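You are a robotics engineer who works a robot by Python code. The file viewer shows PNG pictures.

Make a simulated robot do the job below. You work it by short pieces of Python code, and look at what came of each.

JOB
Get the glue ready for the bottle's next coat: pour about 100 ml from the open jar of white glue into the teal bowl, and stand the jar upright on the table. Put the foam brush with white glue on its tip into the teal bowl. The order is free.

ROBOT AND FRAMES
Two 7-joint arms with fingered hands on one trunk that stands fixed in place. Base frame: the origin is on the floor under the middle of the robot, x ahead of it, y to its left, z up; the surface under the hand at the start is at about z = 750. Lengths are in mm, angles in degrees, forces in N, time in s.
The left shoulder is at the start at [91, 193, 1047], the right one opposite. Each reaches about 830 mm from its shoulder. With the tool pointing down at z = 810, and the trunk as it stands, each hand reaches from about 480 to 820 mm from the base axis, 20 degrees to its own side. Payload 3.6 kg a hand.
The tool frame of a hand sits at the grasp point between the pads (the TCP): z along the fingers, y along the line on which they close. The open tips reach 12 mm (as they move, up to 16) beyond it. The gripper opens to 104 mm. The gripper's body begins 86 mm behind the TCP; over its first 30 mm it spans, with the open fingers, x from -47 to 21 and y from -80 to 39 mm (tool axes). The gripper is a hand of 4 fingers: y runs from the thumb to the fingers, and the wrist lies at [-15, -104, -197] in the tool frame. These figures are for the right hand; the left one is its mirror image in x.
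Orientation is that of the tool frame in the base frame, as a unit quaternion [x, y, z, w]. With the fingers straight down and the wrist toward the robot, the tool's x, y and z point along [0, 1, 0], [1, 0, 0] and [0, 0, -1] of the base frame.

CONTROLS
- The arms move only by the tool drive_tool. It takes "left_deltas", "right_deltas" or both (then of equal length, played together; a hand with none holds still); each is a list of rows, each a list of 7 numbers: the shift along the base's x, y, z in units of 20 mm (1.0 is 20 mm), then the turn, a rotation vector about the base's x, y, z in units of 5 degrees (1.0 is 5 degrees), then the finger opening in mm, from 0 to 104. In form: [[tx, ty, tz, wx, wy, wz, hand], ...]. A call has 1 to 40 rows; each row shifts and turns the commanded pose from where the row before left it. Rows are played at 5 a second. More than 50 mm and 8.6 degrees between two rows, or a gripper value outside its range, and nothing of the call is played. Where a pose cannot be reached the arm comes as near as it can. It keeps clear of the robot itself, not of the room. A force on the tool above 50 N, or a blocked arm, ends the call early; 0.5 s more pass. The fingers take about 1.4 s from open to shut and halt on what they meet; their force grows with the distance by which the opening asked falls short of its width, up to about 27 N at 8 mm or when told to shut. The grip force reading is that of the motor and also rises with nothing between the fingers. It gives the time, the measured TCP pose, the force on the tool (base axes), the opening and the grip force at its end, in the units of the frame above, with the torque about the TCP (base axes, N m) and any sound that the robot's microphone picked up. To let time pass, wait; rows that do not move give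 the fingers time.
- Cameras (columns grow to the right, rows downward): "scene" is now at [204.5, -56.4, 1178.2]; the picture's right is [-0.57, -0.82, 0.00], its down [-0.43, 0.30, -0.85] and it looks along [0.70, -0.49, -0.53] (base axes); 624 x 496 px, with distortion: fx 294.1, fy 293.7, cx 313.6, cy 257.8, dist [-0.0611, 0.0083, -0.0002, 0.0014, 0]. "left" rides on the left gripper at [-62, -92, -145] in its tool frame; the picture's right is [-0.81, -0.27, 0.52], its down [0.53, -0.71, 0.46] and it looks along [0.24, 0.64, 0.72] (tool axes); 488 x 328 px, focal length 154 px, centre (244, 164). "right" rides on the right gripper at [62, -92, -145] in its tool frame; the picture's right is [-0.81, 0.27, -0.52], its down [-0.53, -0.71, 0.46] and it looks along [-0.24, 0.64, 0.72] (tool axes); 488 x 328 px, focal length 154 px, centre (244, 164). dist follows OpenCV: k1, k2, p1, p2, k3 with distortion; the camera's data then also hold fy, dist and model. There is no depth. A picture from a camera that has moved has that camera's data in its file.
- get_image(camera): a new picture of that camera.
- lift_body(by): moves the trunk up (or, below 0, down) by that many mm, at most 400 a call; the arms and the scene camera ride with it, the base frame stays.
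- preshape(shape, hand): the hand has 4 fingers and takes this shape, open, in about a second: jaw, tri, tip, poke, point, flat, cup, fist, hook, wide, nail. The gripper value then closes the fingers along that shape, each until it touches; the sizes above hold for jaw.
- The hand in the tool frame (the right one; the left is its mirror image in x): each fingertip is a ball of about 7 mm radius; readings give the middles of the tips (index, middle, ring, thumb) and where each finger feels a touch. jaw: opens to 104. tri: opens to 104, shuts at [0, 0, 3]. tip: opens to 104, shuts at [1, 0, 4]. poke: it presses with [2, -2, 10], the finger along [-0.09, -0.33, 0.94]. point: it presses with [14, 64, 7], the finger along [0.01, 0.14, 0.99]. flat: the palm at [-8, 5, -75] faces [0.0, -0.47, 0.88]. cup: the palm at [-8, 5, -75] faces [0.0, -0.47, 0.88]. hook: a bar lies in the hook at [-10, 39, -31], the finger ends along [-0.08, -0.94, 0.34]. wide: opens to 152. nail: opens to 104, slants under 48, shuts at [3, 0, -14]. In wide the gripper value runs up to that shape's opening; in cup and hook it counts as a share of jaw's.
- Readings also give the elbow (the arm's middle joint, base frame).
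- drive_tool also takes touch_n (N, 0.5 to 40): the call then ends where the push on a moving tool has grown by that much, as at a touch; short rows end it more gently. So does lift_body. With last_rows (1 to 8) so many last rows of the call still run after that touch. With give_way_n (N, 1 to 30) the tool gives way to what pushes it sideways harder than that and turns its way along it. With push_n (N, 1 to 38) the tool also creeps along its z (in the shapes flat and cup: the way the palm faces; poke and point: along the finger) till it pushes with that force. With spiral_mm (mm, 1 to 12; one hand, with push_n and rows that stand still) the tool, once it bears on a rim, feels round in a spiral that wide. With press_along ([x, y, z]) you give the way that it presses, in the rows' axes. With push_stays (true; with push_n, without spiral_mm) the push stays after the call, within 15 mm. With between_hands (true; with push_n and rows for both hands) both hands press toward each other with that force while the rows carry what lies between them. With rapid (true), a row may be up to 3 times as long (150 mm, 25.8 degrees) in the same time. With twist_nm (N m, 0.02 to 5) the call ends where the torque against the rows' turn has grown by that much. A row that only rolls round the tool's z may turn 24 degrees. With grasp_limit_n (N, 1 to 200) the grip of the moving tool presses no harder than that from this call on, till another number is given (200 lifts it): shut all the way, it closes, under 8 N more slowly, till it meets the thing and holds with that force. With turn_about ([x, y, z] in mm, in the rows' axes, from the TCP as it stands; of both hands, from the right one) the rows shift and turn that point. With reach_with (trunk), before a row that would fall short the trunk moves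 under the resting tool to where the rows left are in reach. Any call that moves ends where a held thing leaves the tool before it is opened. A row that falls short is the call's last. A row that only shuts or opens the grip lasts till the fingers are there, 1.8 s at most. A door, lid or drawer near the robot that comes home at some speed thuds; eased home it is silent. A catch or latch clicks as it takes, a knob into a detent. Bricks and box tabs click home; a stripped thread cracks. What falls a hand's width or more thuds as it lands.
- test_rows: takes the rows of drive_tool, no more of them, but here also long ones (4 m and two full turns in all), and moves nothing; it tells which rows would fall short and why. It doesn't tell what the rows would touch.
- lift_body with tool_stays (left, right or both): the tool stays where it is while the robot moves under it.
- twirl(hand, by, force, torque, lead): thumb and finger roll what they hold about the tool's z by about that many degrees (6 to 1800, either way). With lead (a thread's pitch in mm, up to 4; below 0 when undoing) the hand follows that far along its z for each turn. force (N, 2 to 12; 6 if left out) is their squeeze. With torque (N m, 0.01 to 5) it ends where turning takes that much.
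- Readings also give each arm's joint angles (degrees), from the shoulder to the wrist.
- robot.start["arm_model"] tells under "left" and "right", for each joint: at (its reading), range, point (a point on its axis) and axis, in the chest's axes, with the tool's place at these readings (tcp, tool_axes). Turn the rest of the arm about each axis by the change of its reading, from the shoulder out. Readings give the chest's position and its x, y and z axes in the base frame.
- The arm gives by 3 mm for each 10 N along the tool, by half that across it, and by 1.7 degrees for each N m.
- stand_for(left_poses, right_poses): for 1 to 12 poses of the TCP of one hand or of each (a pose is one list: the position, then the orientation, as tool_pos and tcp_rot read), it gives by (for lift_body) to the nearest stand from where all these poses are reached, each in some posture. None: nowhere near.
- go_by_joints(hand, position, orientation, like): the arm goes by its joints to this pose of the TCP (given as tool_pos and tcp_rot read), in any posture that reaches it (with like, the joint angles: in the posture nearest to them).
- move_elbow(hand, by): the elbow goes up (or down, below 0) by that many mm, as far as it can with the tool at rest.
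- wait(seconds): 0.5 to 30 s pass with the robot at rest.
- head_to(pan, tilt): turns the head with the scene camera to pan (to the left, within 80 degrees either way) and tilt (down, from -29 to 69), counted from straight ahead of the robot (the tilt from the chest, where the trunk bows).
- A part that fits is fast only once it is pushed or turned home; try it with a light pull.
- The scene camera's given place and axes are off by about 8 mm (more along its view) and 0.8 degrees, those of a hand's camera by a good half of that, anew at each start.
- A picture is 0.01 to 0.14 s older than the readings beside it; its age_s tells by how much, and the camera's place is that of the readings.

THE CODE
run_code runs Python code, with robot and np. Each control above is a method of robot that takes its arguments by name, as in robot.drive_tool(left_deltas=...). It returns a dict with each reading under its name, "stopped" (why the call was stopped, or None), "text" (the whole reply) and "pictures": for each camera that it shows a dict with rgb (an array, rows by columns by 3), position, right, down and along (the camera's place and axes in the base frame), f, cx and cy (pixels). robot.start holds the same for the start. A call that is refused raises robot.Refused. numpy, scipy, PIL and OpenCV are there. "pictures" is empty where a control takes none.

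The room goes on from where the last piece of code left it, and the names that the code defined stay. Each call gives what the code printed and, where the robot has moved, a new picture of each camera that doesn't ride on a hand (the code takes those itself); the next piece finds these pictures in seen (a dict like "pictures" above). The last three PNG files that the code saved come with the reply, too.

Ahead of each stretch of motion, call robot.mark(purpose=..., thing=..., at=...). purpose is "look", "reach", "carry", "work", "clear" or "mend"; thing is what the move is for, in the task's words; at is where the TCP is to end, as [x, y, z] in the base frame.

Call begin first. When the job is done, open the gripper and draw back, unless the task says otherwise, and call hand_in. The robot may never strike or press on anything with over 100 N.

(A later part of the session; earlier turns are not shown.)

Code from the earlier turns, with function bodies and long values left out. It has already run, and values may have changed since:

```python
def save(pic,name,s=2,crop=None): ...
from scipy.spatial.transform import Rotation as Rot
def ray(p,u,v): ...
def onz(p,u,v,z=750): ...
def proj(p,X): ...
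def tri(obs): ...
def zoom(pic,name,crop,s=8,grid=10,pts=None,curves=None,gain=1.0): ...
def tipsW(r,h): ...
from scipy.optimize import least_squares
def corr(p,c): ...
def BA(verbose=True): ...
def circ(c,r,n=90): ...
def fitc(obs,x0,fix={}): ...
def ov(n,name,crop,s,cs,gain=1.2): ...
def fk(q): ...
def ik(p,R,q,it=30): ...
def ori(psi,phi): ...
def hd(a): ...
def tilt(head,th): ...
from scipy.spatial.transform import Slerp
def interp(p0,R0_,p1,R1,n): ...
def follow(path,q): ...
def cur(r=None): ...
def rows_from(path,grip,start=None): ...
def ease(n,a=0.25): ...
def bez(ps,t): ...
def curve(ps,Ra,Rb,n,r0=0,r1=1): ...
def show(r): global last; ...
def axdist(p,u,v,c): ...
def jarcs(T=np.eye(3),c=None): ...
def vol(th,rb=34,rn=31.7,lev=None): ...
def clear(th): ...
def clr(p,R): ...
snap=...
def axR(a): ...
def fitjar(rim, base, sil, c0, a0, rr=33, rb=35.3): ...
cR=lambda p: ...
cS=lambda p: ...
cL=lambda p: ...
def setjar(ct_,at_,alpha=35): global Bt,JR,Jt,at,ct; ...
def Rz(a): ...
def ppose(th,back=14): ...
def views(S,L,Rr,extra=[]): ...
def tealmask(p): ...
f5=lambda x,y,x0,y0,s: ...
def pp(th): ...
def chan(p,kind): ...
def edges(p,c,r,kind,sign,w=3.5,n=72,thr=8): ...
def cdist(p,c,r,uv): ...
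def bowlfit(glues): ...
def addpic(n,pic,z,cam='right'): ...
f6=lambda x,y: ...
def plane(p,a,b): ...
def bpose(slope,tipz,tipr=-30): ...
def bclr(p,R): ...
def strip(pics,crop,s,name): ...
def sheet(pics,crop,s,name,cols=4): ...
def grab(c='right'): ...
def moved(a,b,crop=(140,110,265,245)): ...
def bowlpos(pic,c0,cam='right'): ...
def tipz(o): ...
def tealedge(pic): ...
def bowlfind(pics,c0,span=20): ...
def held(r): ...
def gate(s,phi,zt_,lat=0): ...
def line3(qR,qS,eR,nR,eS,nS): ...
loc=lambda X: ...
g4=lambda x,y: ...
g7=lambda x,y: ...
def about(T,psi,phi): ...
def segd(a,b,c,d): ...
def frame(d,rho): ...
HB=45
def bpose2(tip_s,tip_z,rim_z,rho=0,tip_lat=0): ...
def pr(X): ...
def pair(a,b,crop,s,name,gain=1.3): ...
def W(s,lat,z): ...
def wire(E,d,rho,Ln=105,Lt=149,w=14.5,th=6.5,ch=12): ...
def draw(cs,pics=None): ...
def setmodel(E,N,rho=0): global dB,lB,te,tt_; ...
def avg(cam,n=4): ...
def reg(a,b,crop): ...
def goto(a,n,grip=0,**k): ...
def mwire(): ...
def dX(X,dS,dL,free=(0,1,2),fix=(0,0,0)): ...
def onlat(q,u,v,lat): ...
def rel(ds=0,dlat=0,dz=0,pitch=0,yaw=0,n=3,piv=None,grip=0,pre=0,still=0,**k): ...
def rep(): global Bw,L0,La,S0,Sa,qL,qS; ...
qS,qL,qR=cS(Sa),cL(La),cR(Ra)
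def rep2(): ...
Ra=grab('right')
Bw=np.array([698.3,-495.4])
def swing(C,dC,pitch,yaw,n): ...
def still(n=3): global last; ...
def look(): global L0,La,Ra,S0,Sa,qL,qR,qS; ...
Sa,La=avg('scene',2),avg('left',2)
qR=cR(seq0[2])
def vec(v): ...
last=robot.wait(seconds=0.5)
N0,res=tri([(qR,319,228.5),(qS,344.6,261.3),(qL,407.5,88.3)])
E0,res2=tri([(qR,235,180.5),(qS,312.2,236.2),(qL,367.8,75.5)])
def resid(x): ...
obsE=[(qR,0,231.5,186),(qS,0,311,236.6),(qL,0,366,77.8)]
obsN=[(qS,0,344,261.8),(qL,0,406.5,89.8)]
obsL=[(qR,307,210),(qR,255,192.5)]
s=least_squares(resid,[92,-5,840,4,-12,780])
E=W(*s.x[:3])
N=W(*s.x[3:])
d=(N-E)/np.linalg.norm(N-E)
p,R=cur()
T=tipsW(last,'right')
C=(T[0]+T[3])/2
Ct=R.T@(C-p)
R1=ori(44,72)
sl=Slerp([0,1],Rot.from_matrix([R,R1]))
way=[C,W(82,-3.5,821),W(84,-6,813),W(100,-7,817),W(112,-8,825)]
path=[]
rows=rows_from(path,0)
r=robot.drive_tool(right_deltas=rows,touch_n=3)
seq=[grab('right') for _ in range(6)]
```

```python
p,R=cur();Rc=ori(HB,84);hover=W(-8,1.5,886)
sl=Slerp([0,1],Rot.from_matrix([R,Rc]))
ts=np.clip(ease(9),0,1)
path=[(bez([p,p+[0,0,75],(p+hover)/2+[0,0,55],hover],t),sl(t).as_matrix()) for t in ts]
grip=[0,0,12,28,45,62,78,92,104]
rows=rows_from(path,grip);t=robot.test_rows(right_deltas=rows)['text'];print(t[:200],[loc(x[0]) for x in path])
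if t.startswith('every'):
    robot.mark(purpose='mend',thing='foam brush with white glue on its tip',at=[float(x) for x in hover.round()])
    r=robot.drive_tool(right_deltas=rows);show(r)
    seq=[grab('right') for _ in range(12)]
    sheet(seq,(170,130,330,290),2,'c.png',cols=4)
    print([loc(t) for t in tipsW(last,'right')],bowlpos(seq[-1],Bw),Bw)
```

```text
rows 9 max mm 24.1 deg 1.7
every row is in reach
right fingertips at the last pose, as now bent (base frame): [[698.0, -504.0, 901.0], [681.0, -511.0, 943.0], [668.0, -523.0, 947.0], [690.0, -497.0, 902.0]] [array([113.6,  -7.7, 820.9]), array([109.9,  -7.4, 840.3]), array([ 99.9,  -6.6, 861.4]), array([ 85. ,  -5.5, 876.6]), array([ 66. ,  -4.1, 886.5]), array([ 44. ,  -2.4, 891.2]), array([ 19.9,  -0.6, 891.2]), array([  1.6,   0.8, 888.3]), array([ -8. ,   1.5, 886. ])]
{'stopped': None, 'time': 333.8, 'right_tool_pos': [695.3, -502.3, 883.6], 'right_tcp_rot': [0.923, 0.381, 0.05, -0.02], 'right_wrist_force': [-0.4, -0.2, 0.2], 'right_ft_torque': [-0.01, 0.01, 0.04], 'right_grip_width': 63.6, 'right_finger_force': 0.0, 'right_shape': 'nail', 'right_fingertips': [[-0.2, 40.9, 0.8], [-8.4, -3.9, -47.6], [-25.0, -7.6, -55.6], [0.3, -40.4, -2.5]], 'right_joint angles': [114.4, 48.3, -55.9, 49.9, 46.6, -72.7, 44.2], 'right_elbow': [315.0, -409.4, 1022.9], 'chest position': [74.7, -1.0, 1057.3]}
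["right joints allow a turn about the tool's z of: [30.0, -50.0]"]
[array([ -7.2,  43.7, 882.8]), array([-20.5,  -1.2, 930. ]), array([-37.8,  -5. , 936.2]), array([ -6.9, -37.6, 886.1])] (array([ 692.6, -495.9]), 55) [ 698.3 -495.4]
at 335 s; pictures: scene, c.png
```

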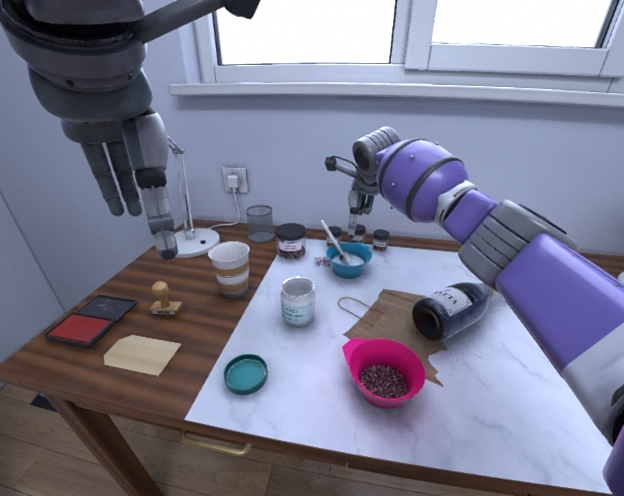

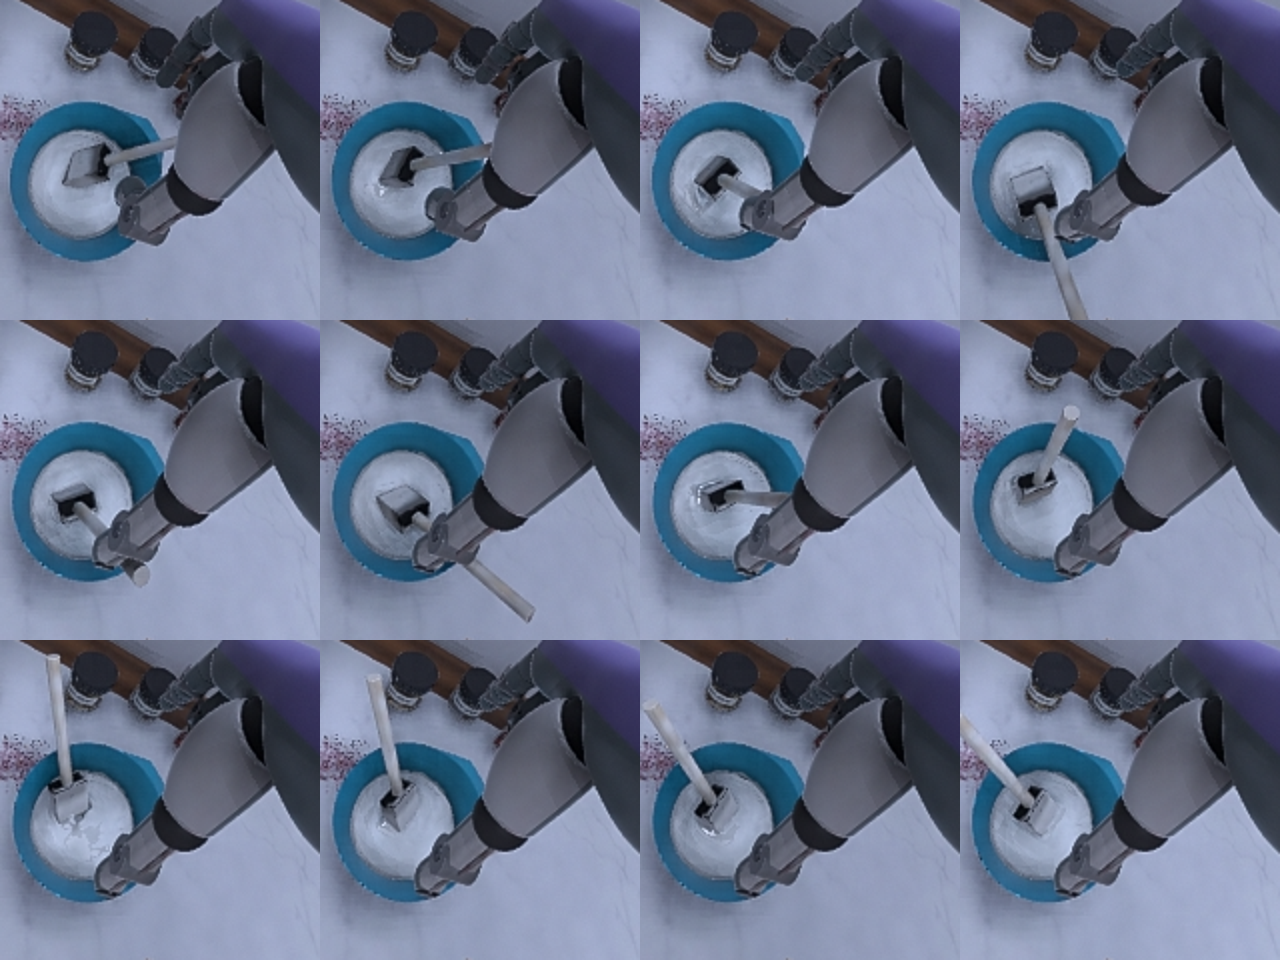

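```python
last=robot.wait(seconds=0.5)
Sx,Lx,Rx=snap();bS,bL,bR=bowlpos(Sx,[695,-495],'scene'),bowlpos(Lx,[695,-495],'left'),bowlpos(Rx,[694,-496]);print(bS,bL,bR)
Bw=np.round((bS[0]+bR[0])/2,1);print(Bw,[loc(t) for t in tipsW(last,'right')])
p,R=cur();pc=W(-12,0,824.5)
robot.mark(purpose='mend',thing='foam brush with white glue on its tip',at=[float(x) for x in pc.round()])
r=robot.drive_tool(right_deltas=rows_from(interp(p,R,pc,Rc,12),104),touch_n=1.8);show(r)
seq=[grab('right') for _ in range(6)];sS=[grab('scene') for _ in range(3)]
sheet(seq,(150,110,370,328),2,'c.png',cols=3);sheet(sS,(295,205,395,290),4,'b.png',cols=3)
print([loc(t) for t in tipsW(last,'right')],bowlpos(seq[-1],Bw),bowlpos(sS[-1],Bw,'scene'))
```

```text
(array([ 693.6, -494.9]), 48) (array([ 695.3, -495.6]), 40) (array([ 693.8, -496. ]), 55)
[ 693.7 -495.4] [array([ -2.7,  64.1, 882.3]), array([-16.6,   2. , 930.1]), array([-33.9,  -1.8, 936.3]), array([ -3.3, -53.4, 882.4])]
rows 12 max mm 5.0 deg 0.0
{'stopped': None, 'time': 340.8, 'right_tool_pos': [685.4, -504.9, 827.4], 'right_tcp_rot': [0.923, 0.382, 0.05, -0.02], 'right_wrist_force': [-0.1, -0.3, 0.3], 'right_ft_torque': [-0.01, 0.02, 0.0], 'right_grip_width': 98.2, 'right_finger_force': 0.1, 'right_shape': 'nail', 'right_fingertips': [[0.4, 58.2, 1.5], [-8.4, -3.9, -47.6], [-25.0, -7.6, -55.6], [-0.5, -59.3, 1.2]], 'right_joint angles': [106.0, 50.9, -55.0, 54.3, 46.3, -67.7, 48.0], 'right_elbow': [300.1, -420.0, 992.0], 'chest position': [74.7, -1.0, 1057.3]}
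["right joints allow a turn about the tool's z of: [40.0, -50.0]"]
[array([-12.1,  59.1, 826. ]), array([-26.1,  -3.1, 873.8]), array([-43.4,  -6.8, 880. ]), array([-12.9, -58.5, 826.1])] (array([ 691.9, -492. ]), 48) (array([ 693.4, -490.4]), 47)
at 342 s; pictures: scene, c.png, b.png
```

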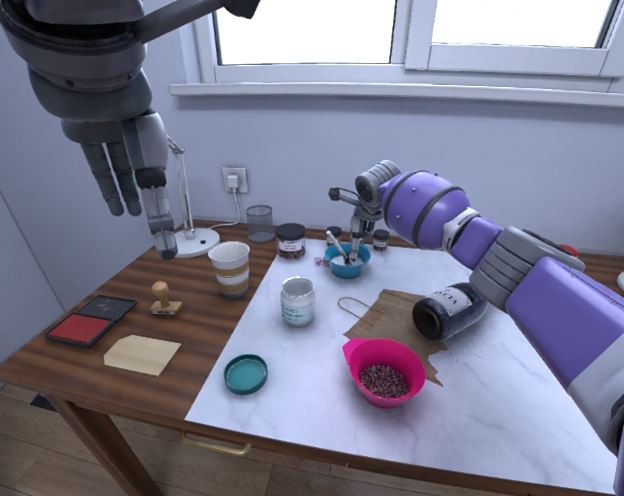

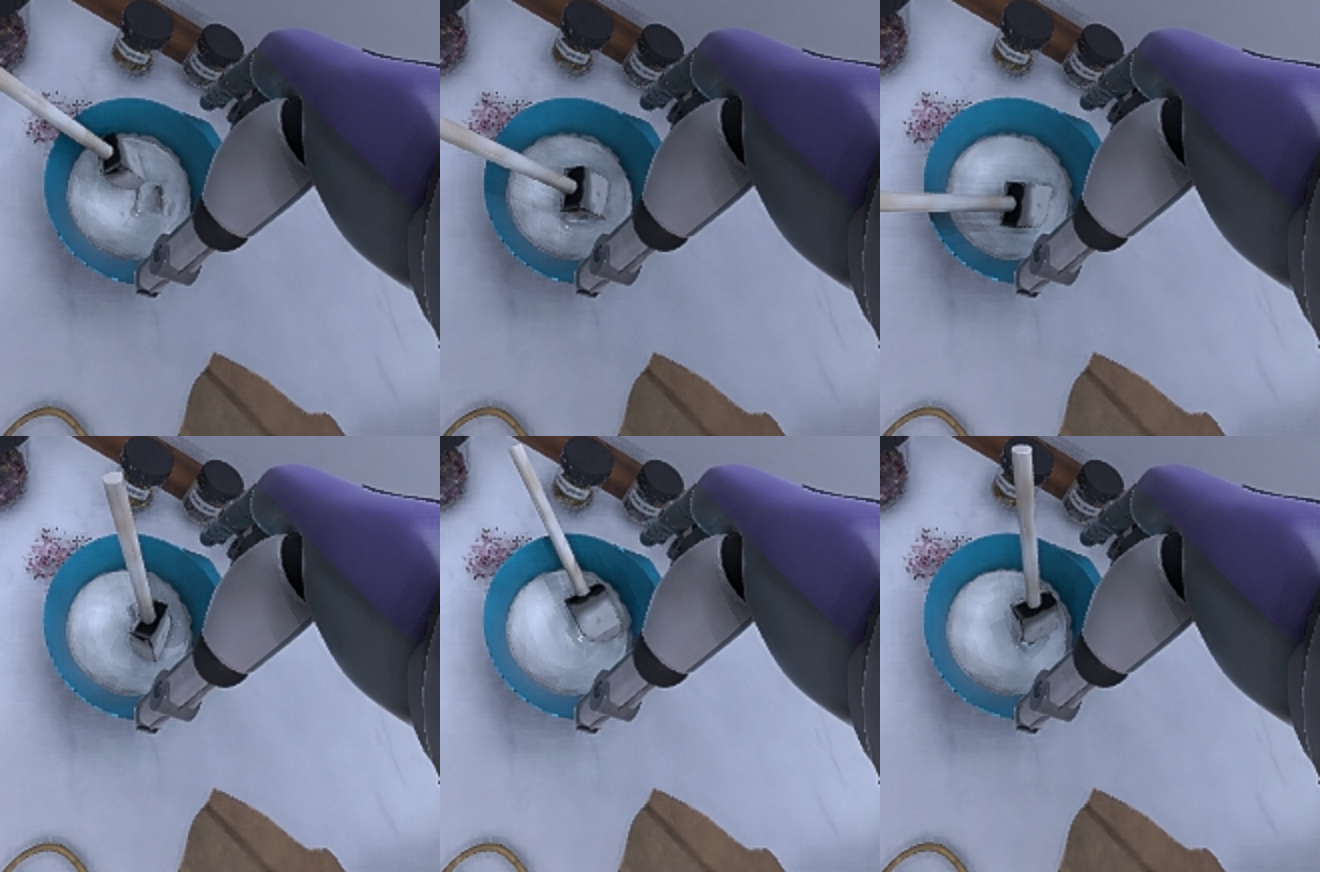

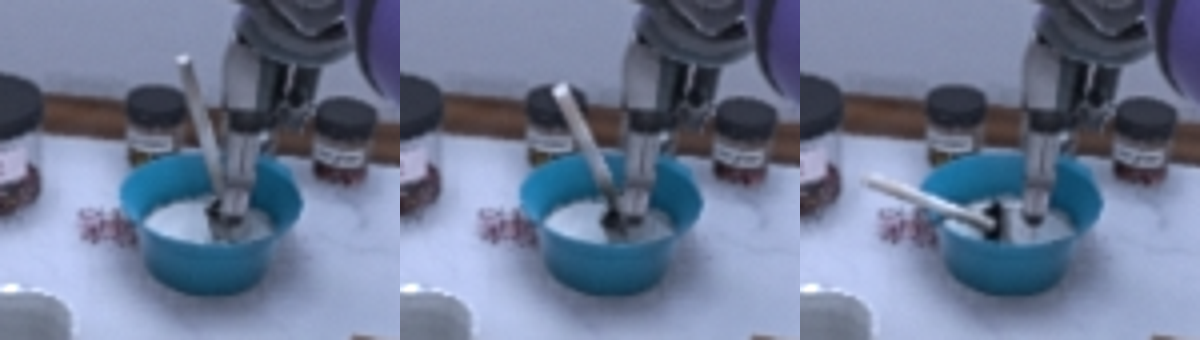

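```python
last=robot.wait(seconds=0.5)
Rx=grab('right');Sx=grab('scene');bS,bR=bowlpos(Sx,[693,-491],'scene'),bowlpos(Rx,[692,-492]);print(bS,bR)
Bw=np.round((bS[0]+bR[0])/2,1)
def gate(s,o,phi,zt_,lat=0):
    R=ori(HB,phi);tz=np.interp(o,[22,30,36,42,48,60,104],[-14.5,-10,-6.5,-3.5,-2,-1,1.4])
    return W(s,lat,zt_)-R@np.array([np.interp(o,[20,60],[3,0]),-0.7,tz]),R
SS=[-6,3,12,21,30,38,45,51,57,62,66,70,73,75,76,77,77,77];OO=[104,104,104,104,104,104,98,88,78,68,58,48,40,33,27,22,20,20]
ZZ=[823]+[821]*10+[822,823,823,823,823,823,823]
path=[gate(s,o,np.interp(s,[0,77],[84,66]),z) for s,o,z in zip(SS,OO,ZZ)]
rows=rows_from(path,OO);t=robot.test_rows(right_deltas=rows)['text'];print(t[:100])
if t.startswith('every'):
    robot.mark(purpose='mend',thing='foam brush with white glue on its tip',at=[float(x) for x in path[-1][0].round()])
    r=robot.drive_tool(right_deltas=rows,touch_n=2.2);show(r)
    seq=[grab('right') for _ in range(6)];sS=[grab('scene') for _ in range(3)]
    sheet(seq,(190,130,370,300),2,'c.png',cols=3);sheet(sS,(295,205,395,290),4,'b.png',cols=3)
    print([loc(t) for t in tipsW(last,'right')],bowlpos(seq[-1],Bw),bowlpos(sS[-1],Bw,'scene'),Bw)
```

```text
(array([ 694.5, -487.9]), 46) (array([ 693.4, -489.1]), 48)
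rows 18 max mm 12.9 deg 2.1
every row is in reach
right fingertips at the last pose, as now bent (base frame): [[790.0, -473.0, 
{'stopped': None, 'time': 352.7, 'right_tool_pos': [749.4, -432.0, 807.5], 'right_tcp_rot': [0.904, 0.374, 0.191, -0.082], 'right_wrist_force': [1.0, -0.1, 0.0], 'right_ft_torque': [0.04, 0.02, 0.01], 'right_grip_width': 20.3, 'right_finger_force': 0.2, 'right_shape': 'nail', 'right_fingertips': [[3.0, 17.0, -13.7], [-8.4, -3.9, -47.6], [-25.4, -7.6, -55.8], [2.1, -18.2, -14.9]], 'right_joint angles': [102.6, 42.6, -51.0, 46.9, 50.4, -53.2, 54.0], 'right_elbow': [326.1, -384.7, 969.2], 'chest position': [73.2, -0.2, 1060.9]}
["right joints allow a turn about the tool's z of: [30.0, -40.0]"]
[array([ 76.3,  16.3, 821.1]), array([ 52.1,  -4.5, 847.6]), array([ 33.2,  -8.1, 848.2]), array([ 75. , -18.9, 822.1])] (array([ 697.2, -483.6]), 31) (array([ 699.9, -481.5]), 48) [ 694.  -488.5]
at 354 s; pictures: scene, c.png, b.png
```

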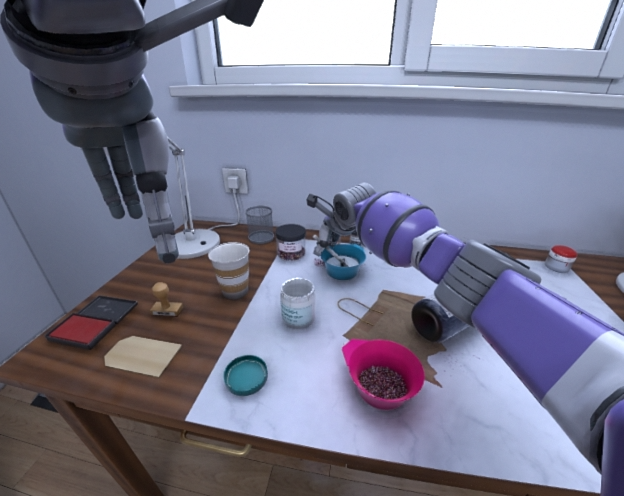

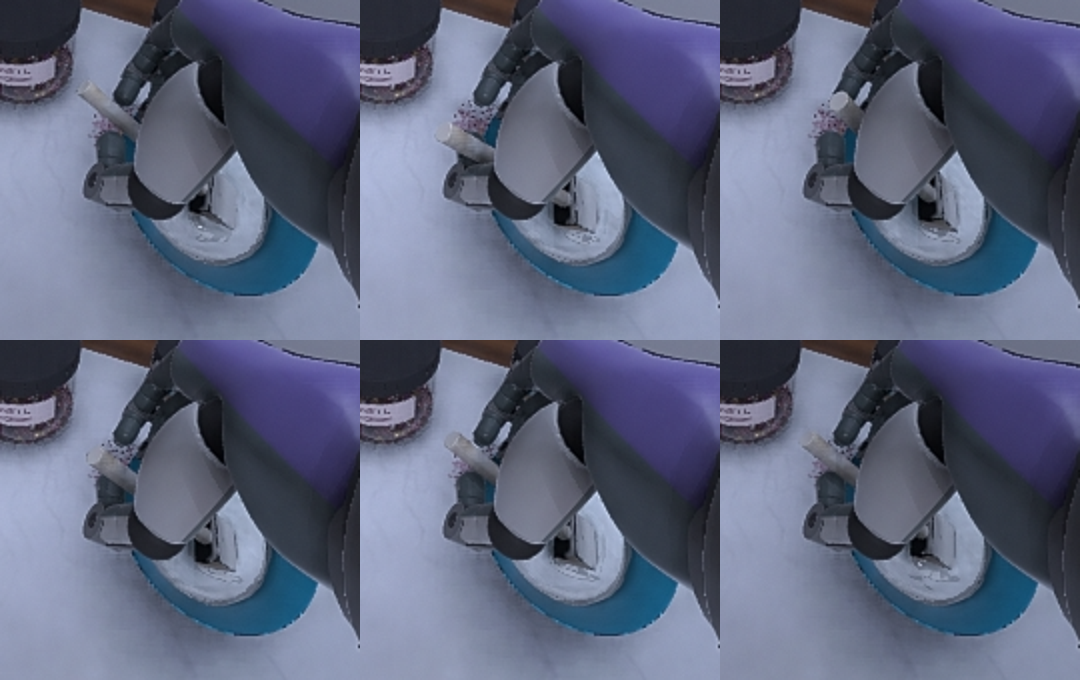

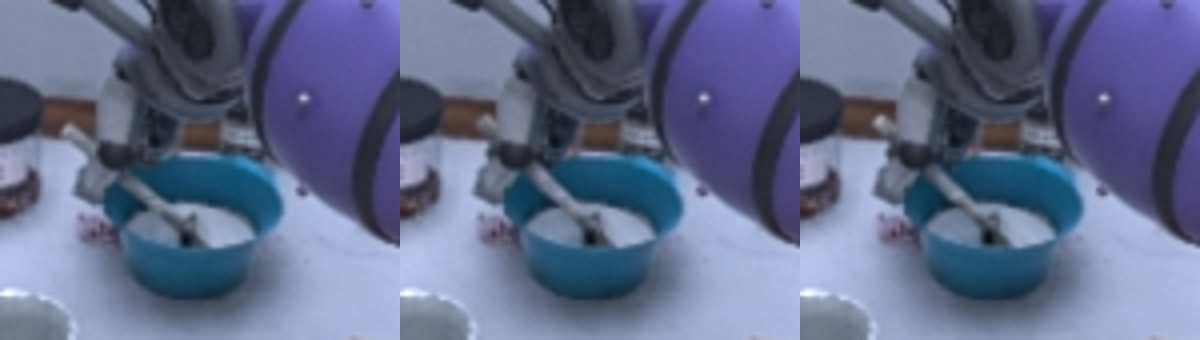

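```python
last=robot.wait(seconds=0.5)
Rx=grab('right');Sx=grab('scene');bS,bR=bowlpos(Sx,[699.5,-481.5],'scene'),bowlpos(Rx,[697.5,-483.5]);print(bS,bR)
Bw=np.round(bS[0]*0.6+bR[0]*0.4,1)
p,R=cur();Tl=np.array([3,-0.5,-14.3]);T0=p+R@Tl;print(loc(T0))
T1=W(78,0,825.5)
R1_=ori(41,33.5);s_=Slerp([0,1],Rot.from_matrix([R,R1_]))
ts=np.clip(ease(9),0,1)
path=[(T0+(T1-T0)*min(1,t*1.6)-s_(t).as_matrix()@Tl,s_(t).as_matrix()) for t in ts]
Q,E_=follow(path,last['right_joint angles']);f=fk(Q[-1]);el,wr=f[2][3],f[2][5];cl=segd(el,wr,np.array([420,-455,794.]),np.array([408,-620,794.]))-94;print('forearm clearance',cl)
rows=rows_from(path,[20,18,16,15,15,15,15,11,11]);t=robot.test_rows(right_deltas=rows)['text'];print(t[:60])
if cl>12 and t.startswith('every'):
    robot.mark(purpose='mend',thing='foam brush with white glue on its tip',at=[float(x) for x in path[-1][0].round()])
    r=robot.drive_tool(right_deltas=rows,touch_n=2.5);show(r)
    seq=[grab('right') for _ in range(6)];print([moved(seq[i],seq[i+1],(215,150,345,280)) for i in range(5)])
    look();print([loc(t) for t in tipsW(last,'right')],bowlpos(Sa,Bw,'scene'),Bw)
```

```text
(array([ 700. , -481.5]), 49) (array([ 697.4, -483.4]), 32)
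[ 68.1  -0.4 821.8]
forearm clearance 30.56955304153246
rows 9 max mm 3.5 deg 4.5
every row is in reach
right fingertips at the last pose, as 
{'stopped': None, 'time': 360.7, 'right_tool_pos': [761.6, -422.3, 815.2], 'right_tcp_rot': [0.826, 0.309, 0.443, -0.162], 'right_wrist_force': [-0.1, 0.1, -0.7], 'right_ft_torque': [0.01, 0.01, -0.01], 'right_grip_width': 11.3, 'right_finger_force': 0.1, 'right_shape': 'nail', 'right_fingertips': [[2.5, 11.6, -14.1], [-8.0, -3.9, -47.8], [-25.4, -7.6, -55.8], [2.9, -13.1, -15.9]], 'right_joint angles': [85.1, 47.5, -37.7, 56.1, 62.3, -27.1, 62.4], 'right_elbow': [276.6, -412.1, 923.5], 'chest position': [73.2, -0.2, 1060.9]}
["right joints allow a turn about the tool's z of: [60.0, -10.0]"]
[324, 541, 299, 343, 413]
[array([ 75.5,  12.6, 825.2]), array([ 42.9,  -5.4, 835.1]), array([ 26.9, -10.2, 825. ]), array([ 76.1, -12.1, 826.4])] (array([ 702.1, -482.1]), 29) [ 699.  -482.3]
at 362 s; pictures: scene, a.png, b.png, c.png
```

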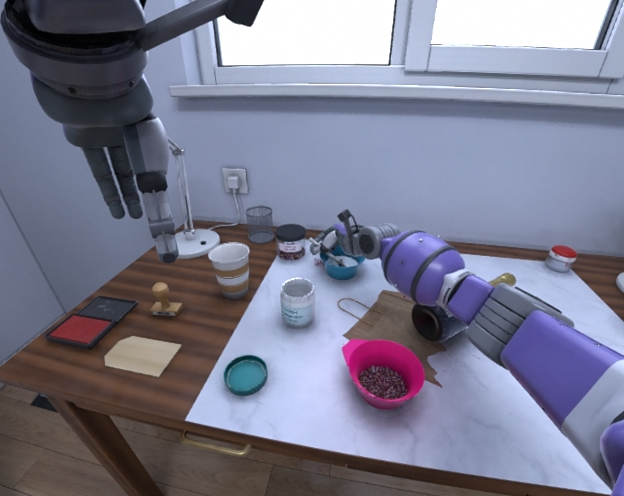

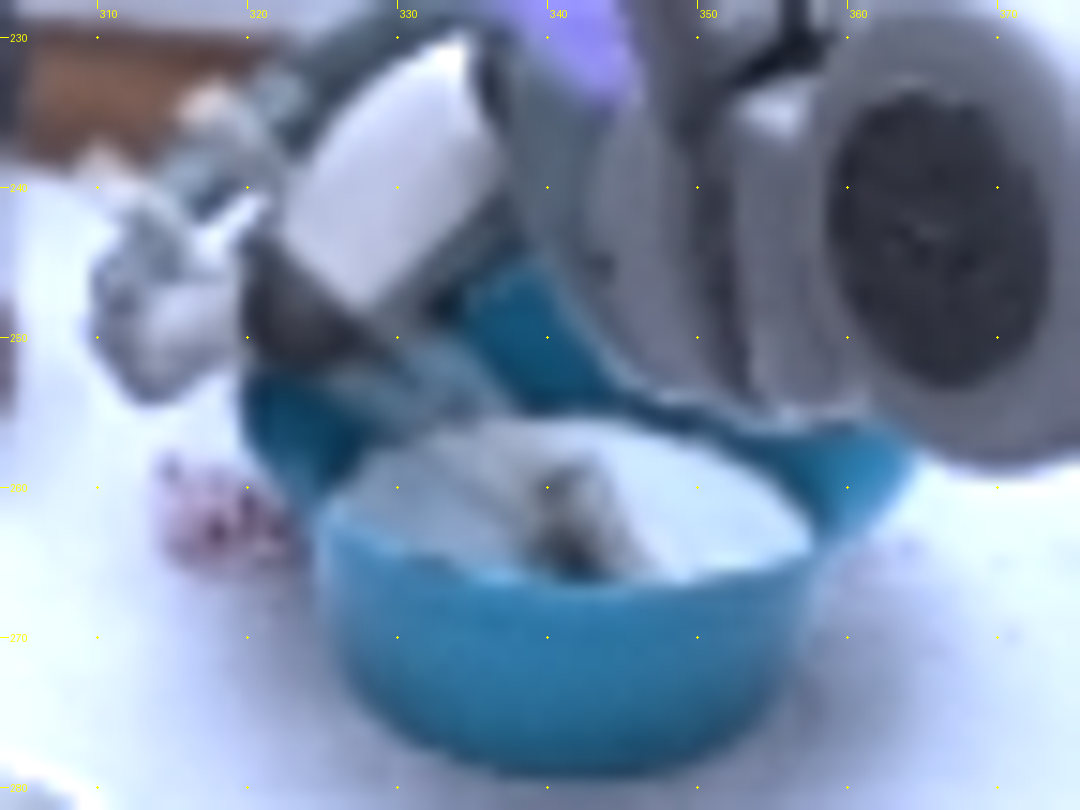

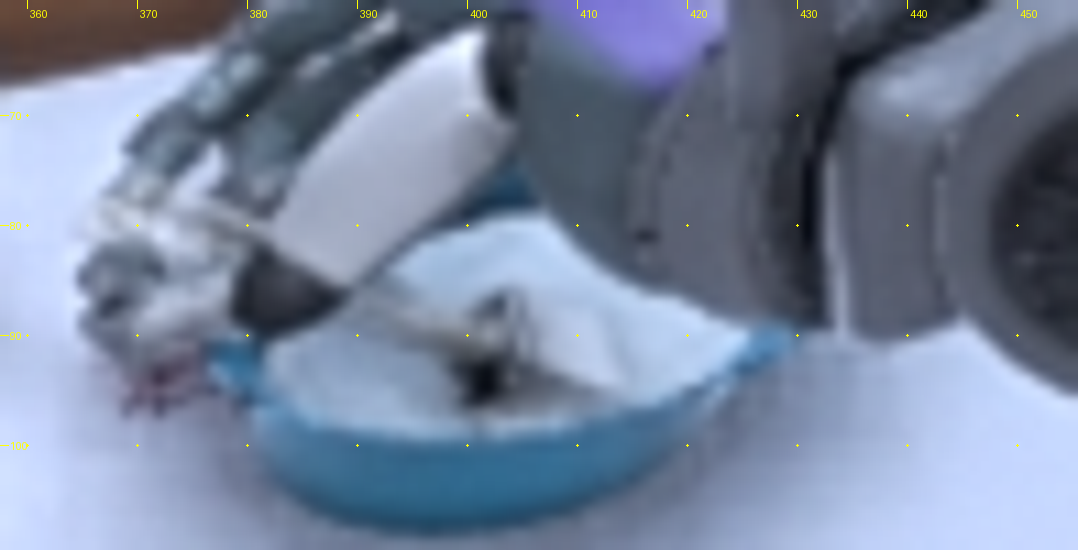

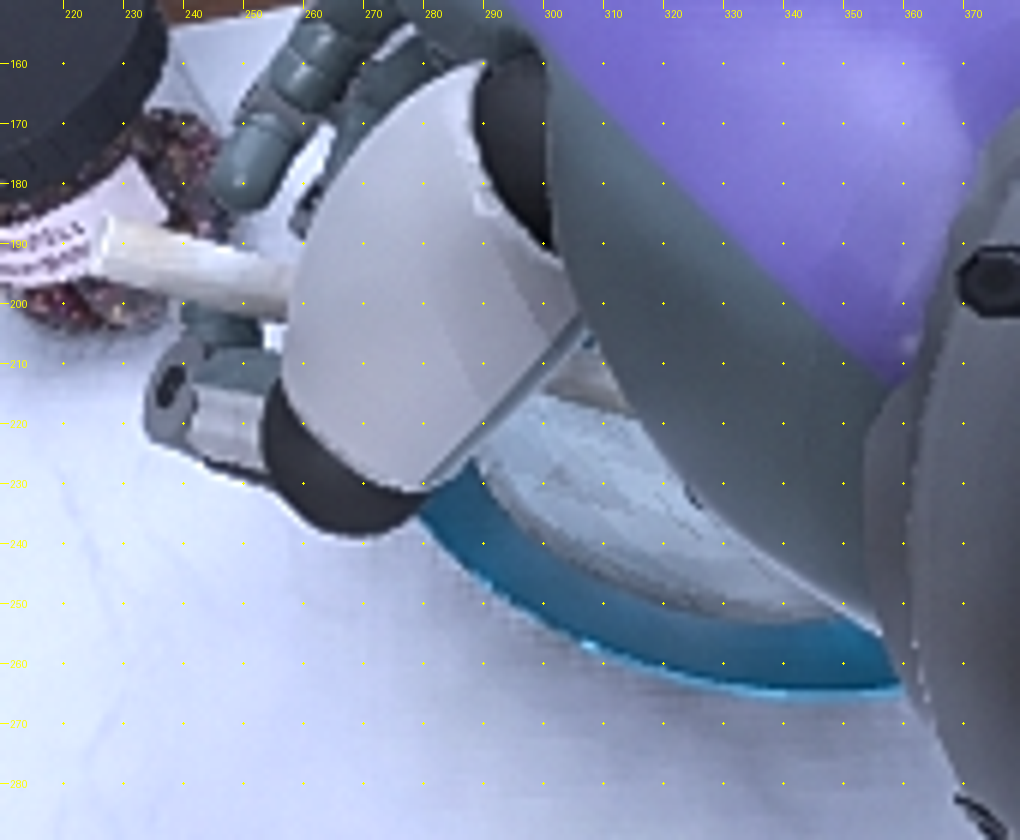

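```python
sh=vec([1,-5,1.5])/20
robot.mark(purpose='mend',thing='foam brush with white glue on its tip',at=[float(x) for x in (cur()[0]+sh*20).round()])
r=robot.drive_tool(right_deltas=[[*(sh/2),0,0,0,20],[*(sh/2),0,0,0,30]]+[[0,0,0,0,0,0,30]]*5);show(r)
seq=[grab('right') for _ in range(6)];print([moved(seq[i],seq[i+1],(215,150,345,280)) for i in range(5)])
sheet(seq,(210,150,370,290),2,'a.png',cols=3);sS=[grab('scene') for _ in range(3)];sheet(sS,(295,215,385,290),5,'b.png',cols=3)
print([loc(t) for t in tipsW(last,'right')],bowlpos(sS[-1],Bw,'scene'),Bw)
```

```text
{'stopped': None, 'time': 363.5, 'right_tool_pos': [758.5, -417.7, 817.2], 'right_tcp_rot': [0.826, 0.309, 0.443, -0.161], 'right_wrist_force': [0.5, 0.6, 0.6], 'right_mean force': [0.03, -0.08, 0.05], 'right_ft_torque': [0.0, -0.01, 0.01], 'right_grip_width': 29.5, 'right_finger_force': 0.0, 'right_shape': 'nail', 'right_fingertips': [[2.3, 22.3, -14.0], [-8.3, -4.2, -46.9], [-24.5, -7.8, -55.9], [1.3, -23.6, -14.5]], 'right_touch': [None, None, [-28.0, -9.8, -37.3], None], 'right_joint angles': [84.3, 48.0, -37.5, 58.2, 60.0, -27.6, 65.3], 'right_elbow': [275.3, -416.7, 922.2], 'chest position': [73.2, -0.2, 1060.9]}
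["right joints allow a turn about the tool's z of: [60.0, -10.0]"]
[704, 690, 381, 458, 600]
[array([ 75.8,  17.8, 827.1]), array([ 44.6, -11.2, 836.3]), array([ 28.4, -15.9, 827.8]), array([ 78.2, -28. , 826.2])] (array([ 701.9, -481.9]), 25) [ 699.  -482.3]
at 365 s; pictures: scene, a.png, b.png
```

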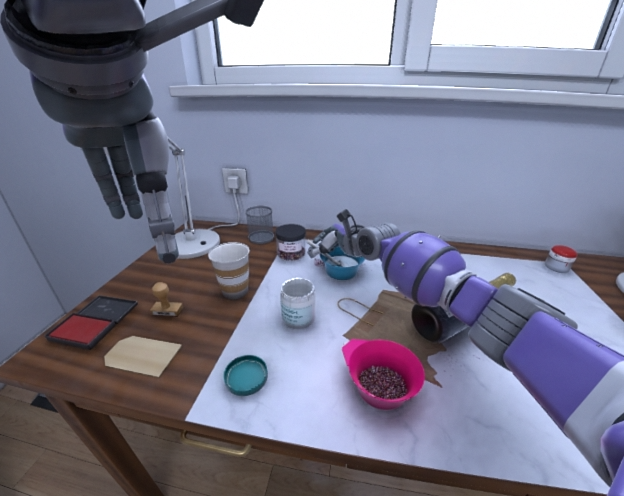

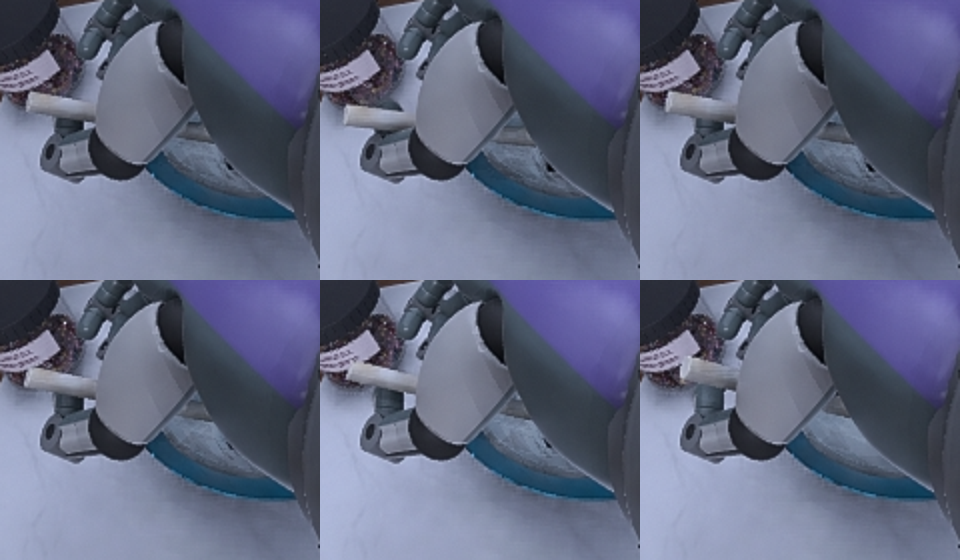

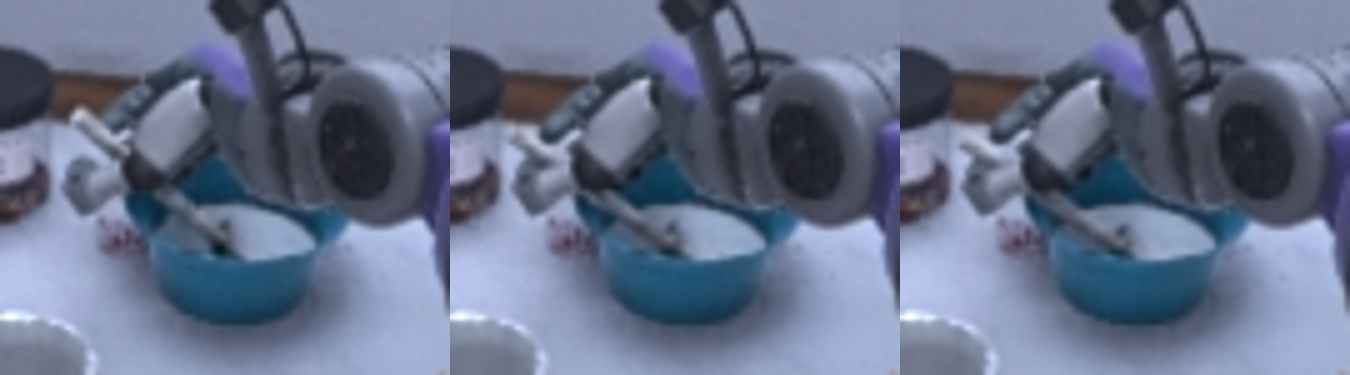

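```python
Bw=np.array([699.6,-482.2])
p,R=cur();Tl=np.array([2.5,-0.7,-14.3]);T0=p+R@Tl;T1=W(76.5,0,824.5)
R1_=ori(40,57);s_=Slerp([0,1],Rot.from_matrix([R,R1_]))
path=[(T0+(T1-T0)*t-s_(t).as_matrix()@Tl,s_(t).as_matrix()) for t in np.clip(ease(6),0,1)]
robot.mark(purpose='mend',thing='foam brush with white glue on its tip',at=[float(x) for x in path[-1][0].round()])
r=robot.drive_tool(right_deltas=rows_from(path,[28,26,24,22,20,18]),touch_n=2.5);show(r)
seq=[grab('right') for _ in range(6)];print([moved(seq[i],seq[i+1],(215,150,345,280)) for i in range(5)])
sheet(seq,(210,150,370,290),2,'a.png',cols=3);sS=[grab('scene') for _ in range(3)];sheet(sS,(295,215,385,290),5,'b.png',cols=3)
print([loc(t) for t in tipsW(last,'right')],bowlpos(sS[-1],Bw,'scene'),bowlpos(seq[-1],Bw),Bw)
```

```text
rows 6 max mm 2.0 deg 4.7
{'stopped': None, 'time': 366.4, 'right_tool_pos': [758.6, -423.8, 809.6], 'right_tcp_rot': [0.901, 0.328, 0.265, -0.099], 'right_wrist_force': [-1.0, -0.1, 0.2], 'right_ft_torque': [0.0, -0.02, 0.0], 'right_grip_width': 18.7, 'right_finger_force': 0.1, 'right_shape': 'nail', 'right_fingertips': [[2.4, 16.3, -14.6], [-9.4, -4.1, -47.7], [-25.9, -6.6, -56.2], [2.0, -17.4, -14.6]], 'right_joint angles': [98.3, 44.0, -47.5, 52.1, 47.7, -49.0, 65.2], 'right_elbow': [313.3, -394.2, 957.3], 'chest position': [73.6, 0.2, 1060.0]}
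["right joints allow a turn about the tool's z of: [40.0, -30.0]"]
[331, 808, 1454, 329, 519]
[array([ 75.7,  16.2, 823.1]), array([ 49.7,  -6.4, 844.6]), array([ 31.5, -10.5, 842.8]), array([ 78.3, -17.4, 823. ])] (array([ 700.7, -480. ]), 48) (array([ 699.5, -482.6]), 18) [ 699.6 -482.2]
at 368 s; pictures: scene, a.png, b.png
```

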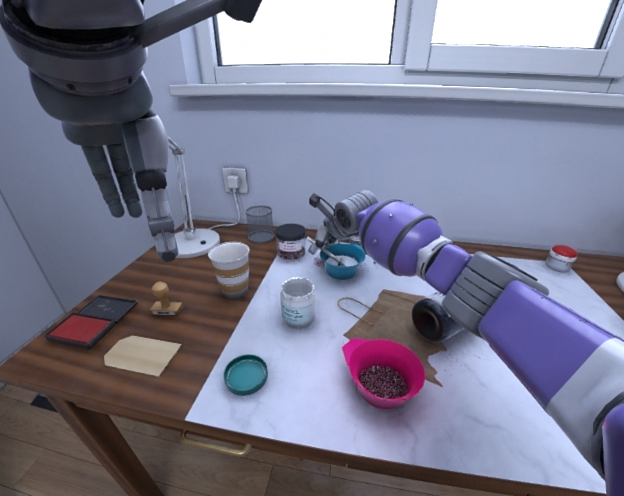

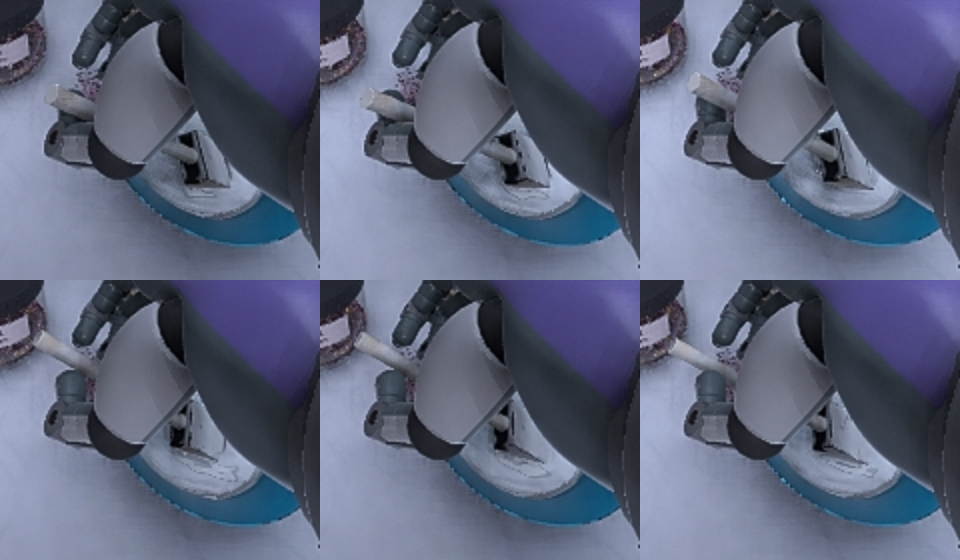

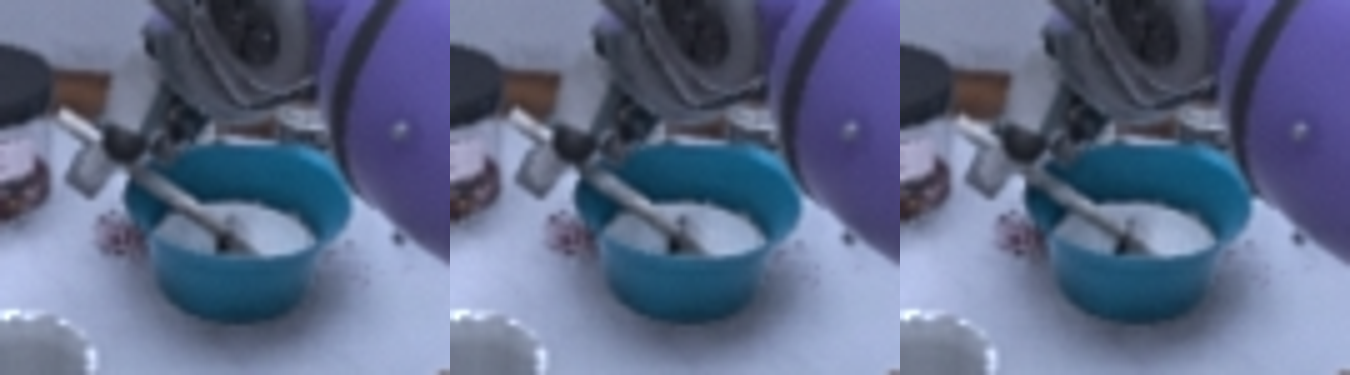

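```python
def feat(q):
    a=np.asarray(q['rgb'],float);ref=a[240:260,215:235].mean()
    return round(a[198:205,241:249].mean()/ref,2),round((a[183:191,238:248,0]-a[183:191,238:248,2]).mean(),1)
print([feat(q) for q in seq])
th=(np.mean([feat(q)[0] for q in seq[:2]])+np.mean([feat(q)[0] for q in seq[3:]]))/2
lim=np.max([feat(q)[0] for q in seq[3:]])+0.06
done=False
for k in range(6):
    last=robot.wait(seconds=0.5);ok=0;fs=[]
    for i in range(12):
        q=grab('right');f_=feat(q);fs.append(f_[0]);ok=ok+1 if f_[0]<lim else 0
        if ok>=2: break
    print(k,last['time'],fs)
    if ok>=2:
        r=robot.drive_tool(right_deltas=[[0,0,0,0,0,0,0]],grasp_limit_n=8);show(r);done=True;break
print(done,held(last))
seq2=[grab('right') for _ in range(4)];print([moved(seq2[i],seq2[i+1],(215,150,345,280)) for i in range(3)])
look();print([loc(t) for t in tipsW(last,'right')])
```

```text
[(0.75, -33.6), (0.79, -36.4), (0.47, -29.8), (0.48, -21.9), (0.48, -21.0), (0.48, -30.2)]
0 370.3 [0.58, 0.75, 0.38, 0.46]
{'stopped': None, 'time': 372.2, 'right_tool_pos': [758.6, -423.4, 809.9], 'right_tcp_rot': [0.901, 0.329, 0.267, -0.1], 'right_wrist_force': [0.5, 0.3, 0.1], 'right_mean force': [-0.07, 0.16, -0.07], 'right_ft_torque': [-0.02, -0.02, -0.03], 'right_grip_width': 0.0, 'right_finger_force': 8.1, 'right_shape': 'nail', 'right_fingertips': [[7.5, 2.0, -13.8], [-8.9, -4.2, -51.2], [-25.0, -7.4, -59.5], [3.1, -8.2, -16.0]], 'right_joint angles': [98.3, 44.0, -47.4, 52.1, 47.8, -49.0, 65.2], 'right_elbow': [313.3, -394.2, 957.3], 'chest position': [73.6, 0.3, 1060.0]}
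["right joints allow a turn about the tool's z of: [40.0, -30.0]"]
True False
[495, 673, 875]
[array([ 81.9,   2.1, 825.5]), array([ 48.3,  -6.8, 847.9]), array([ 30.7, -11.5, 846.1]), array([ 77.9,  -8.5, 825. ])]
at 373 s; pictures: scene, a.png, b.png, c.png
```

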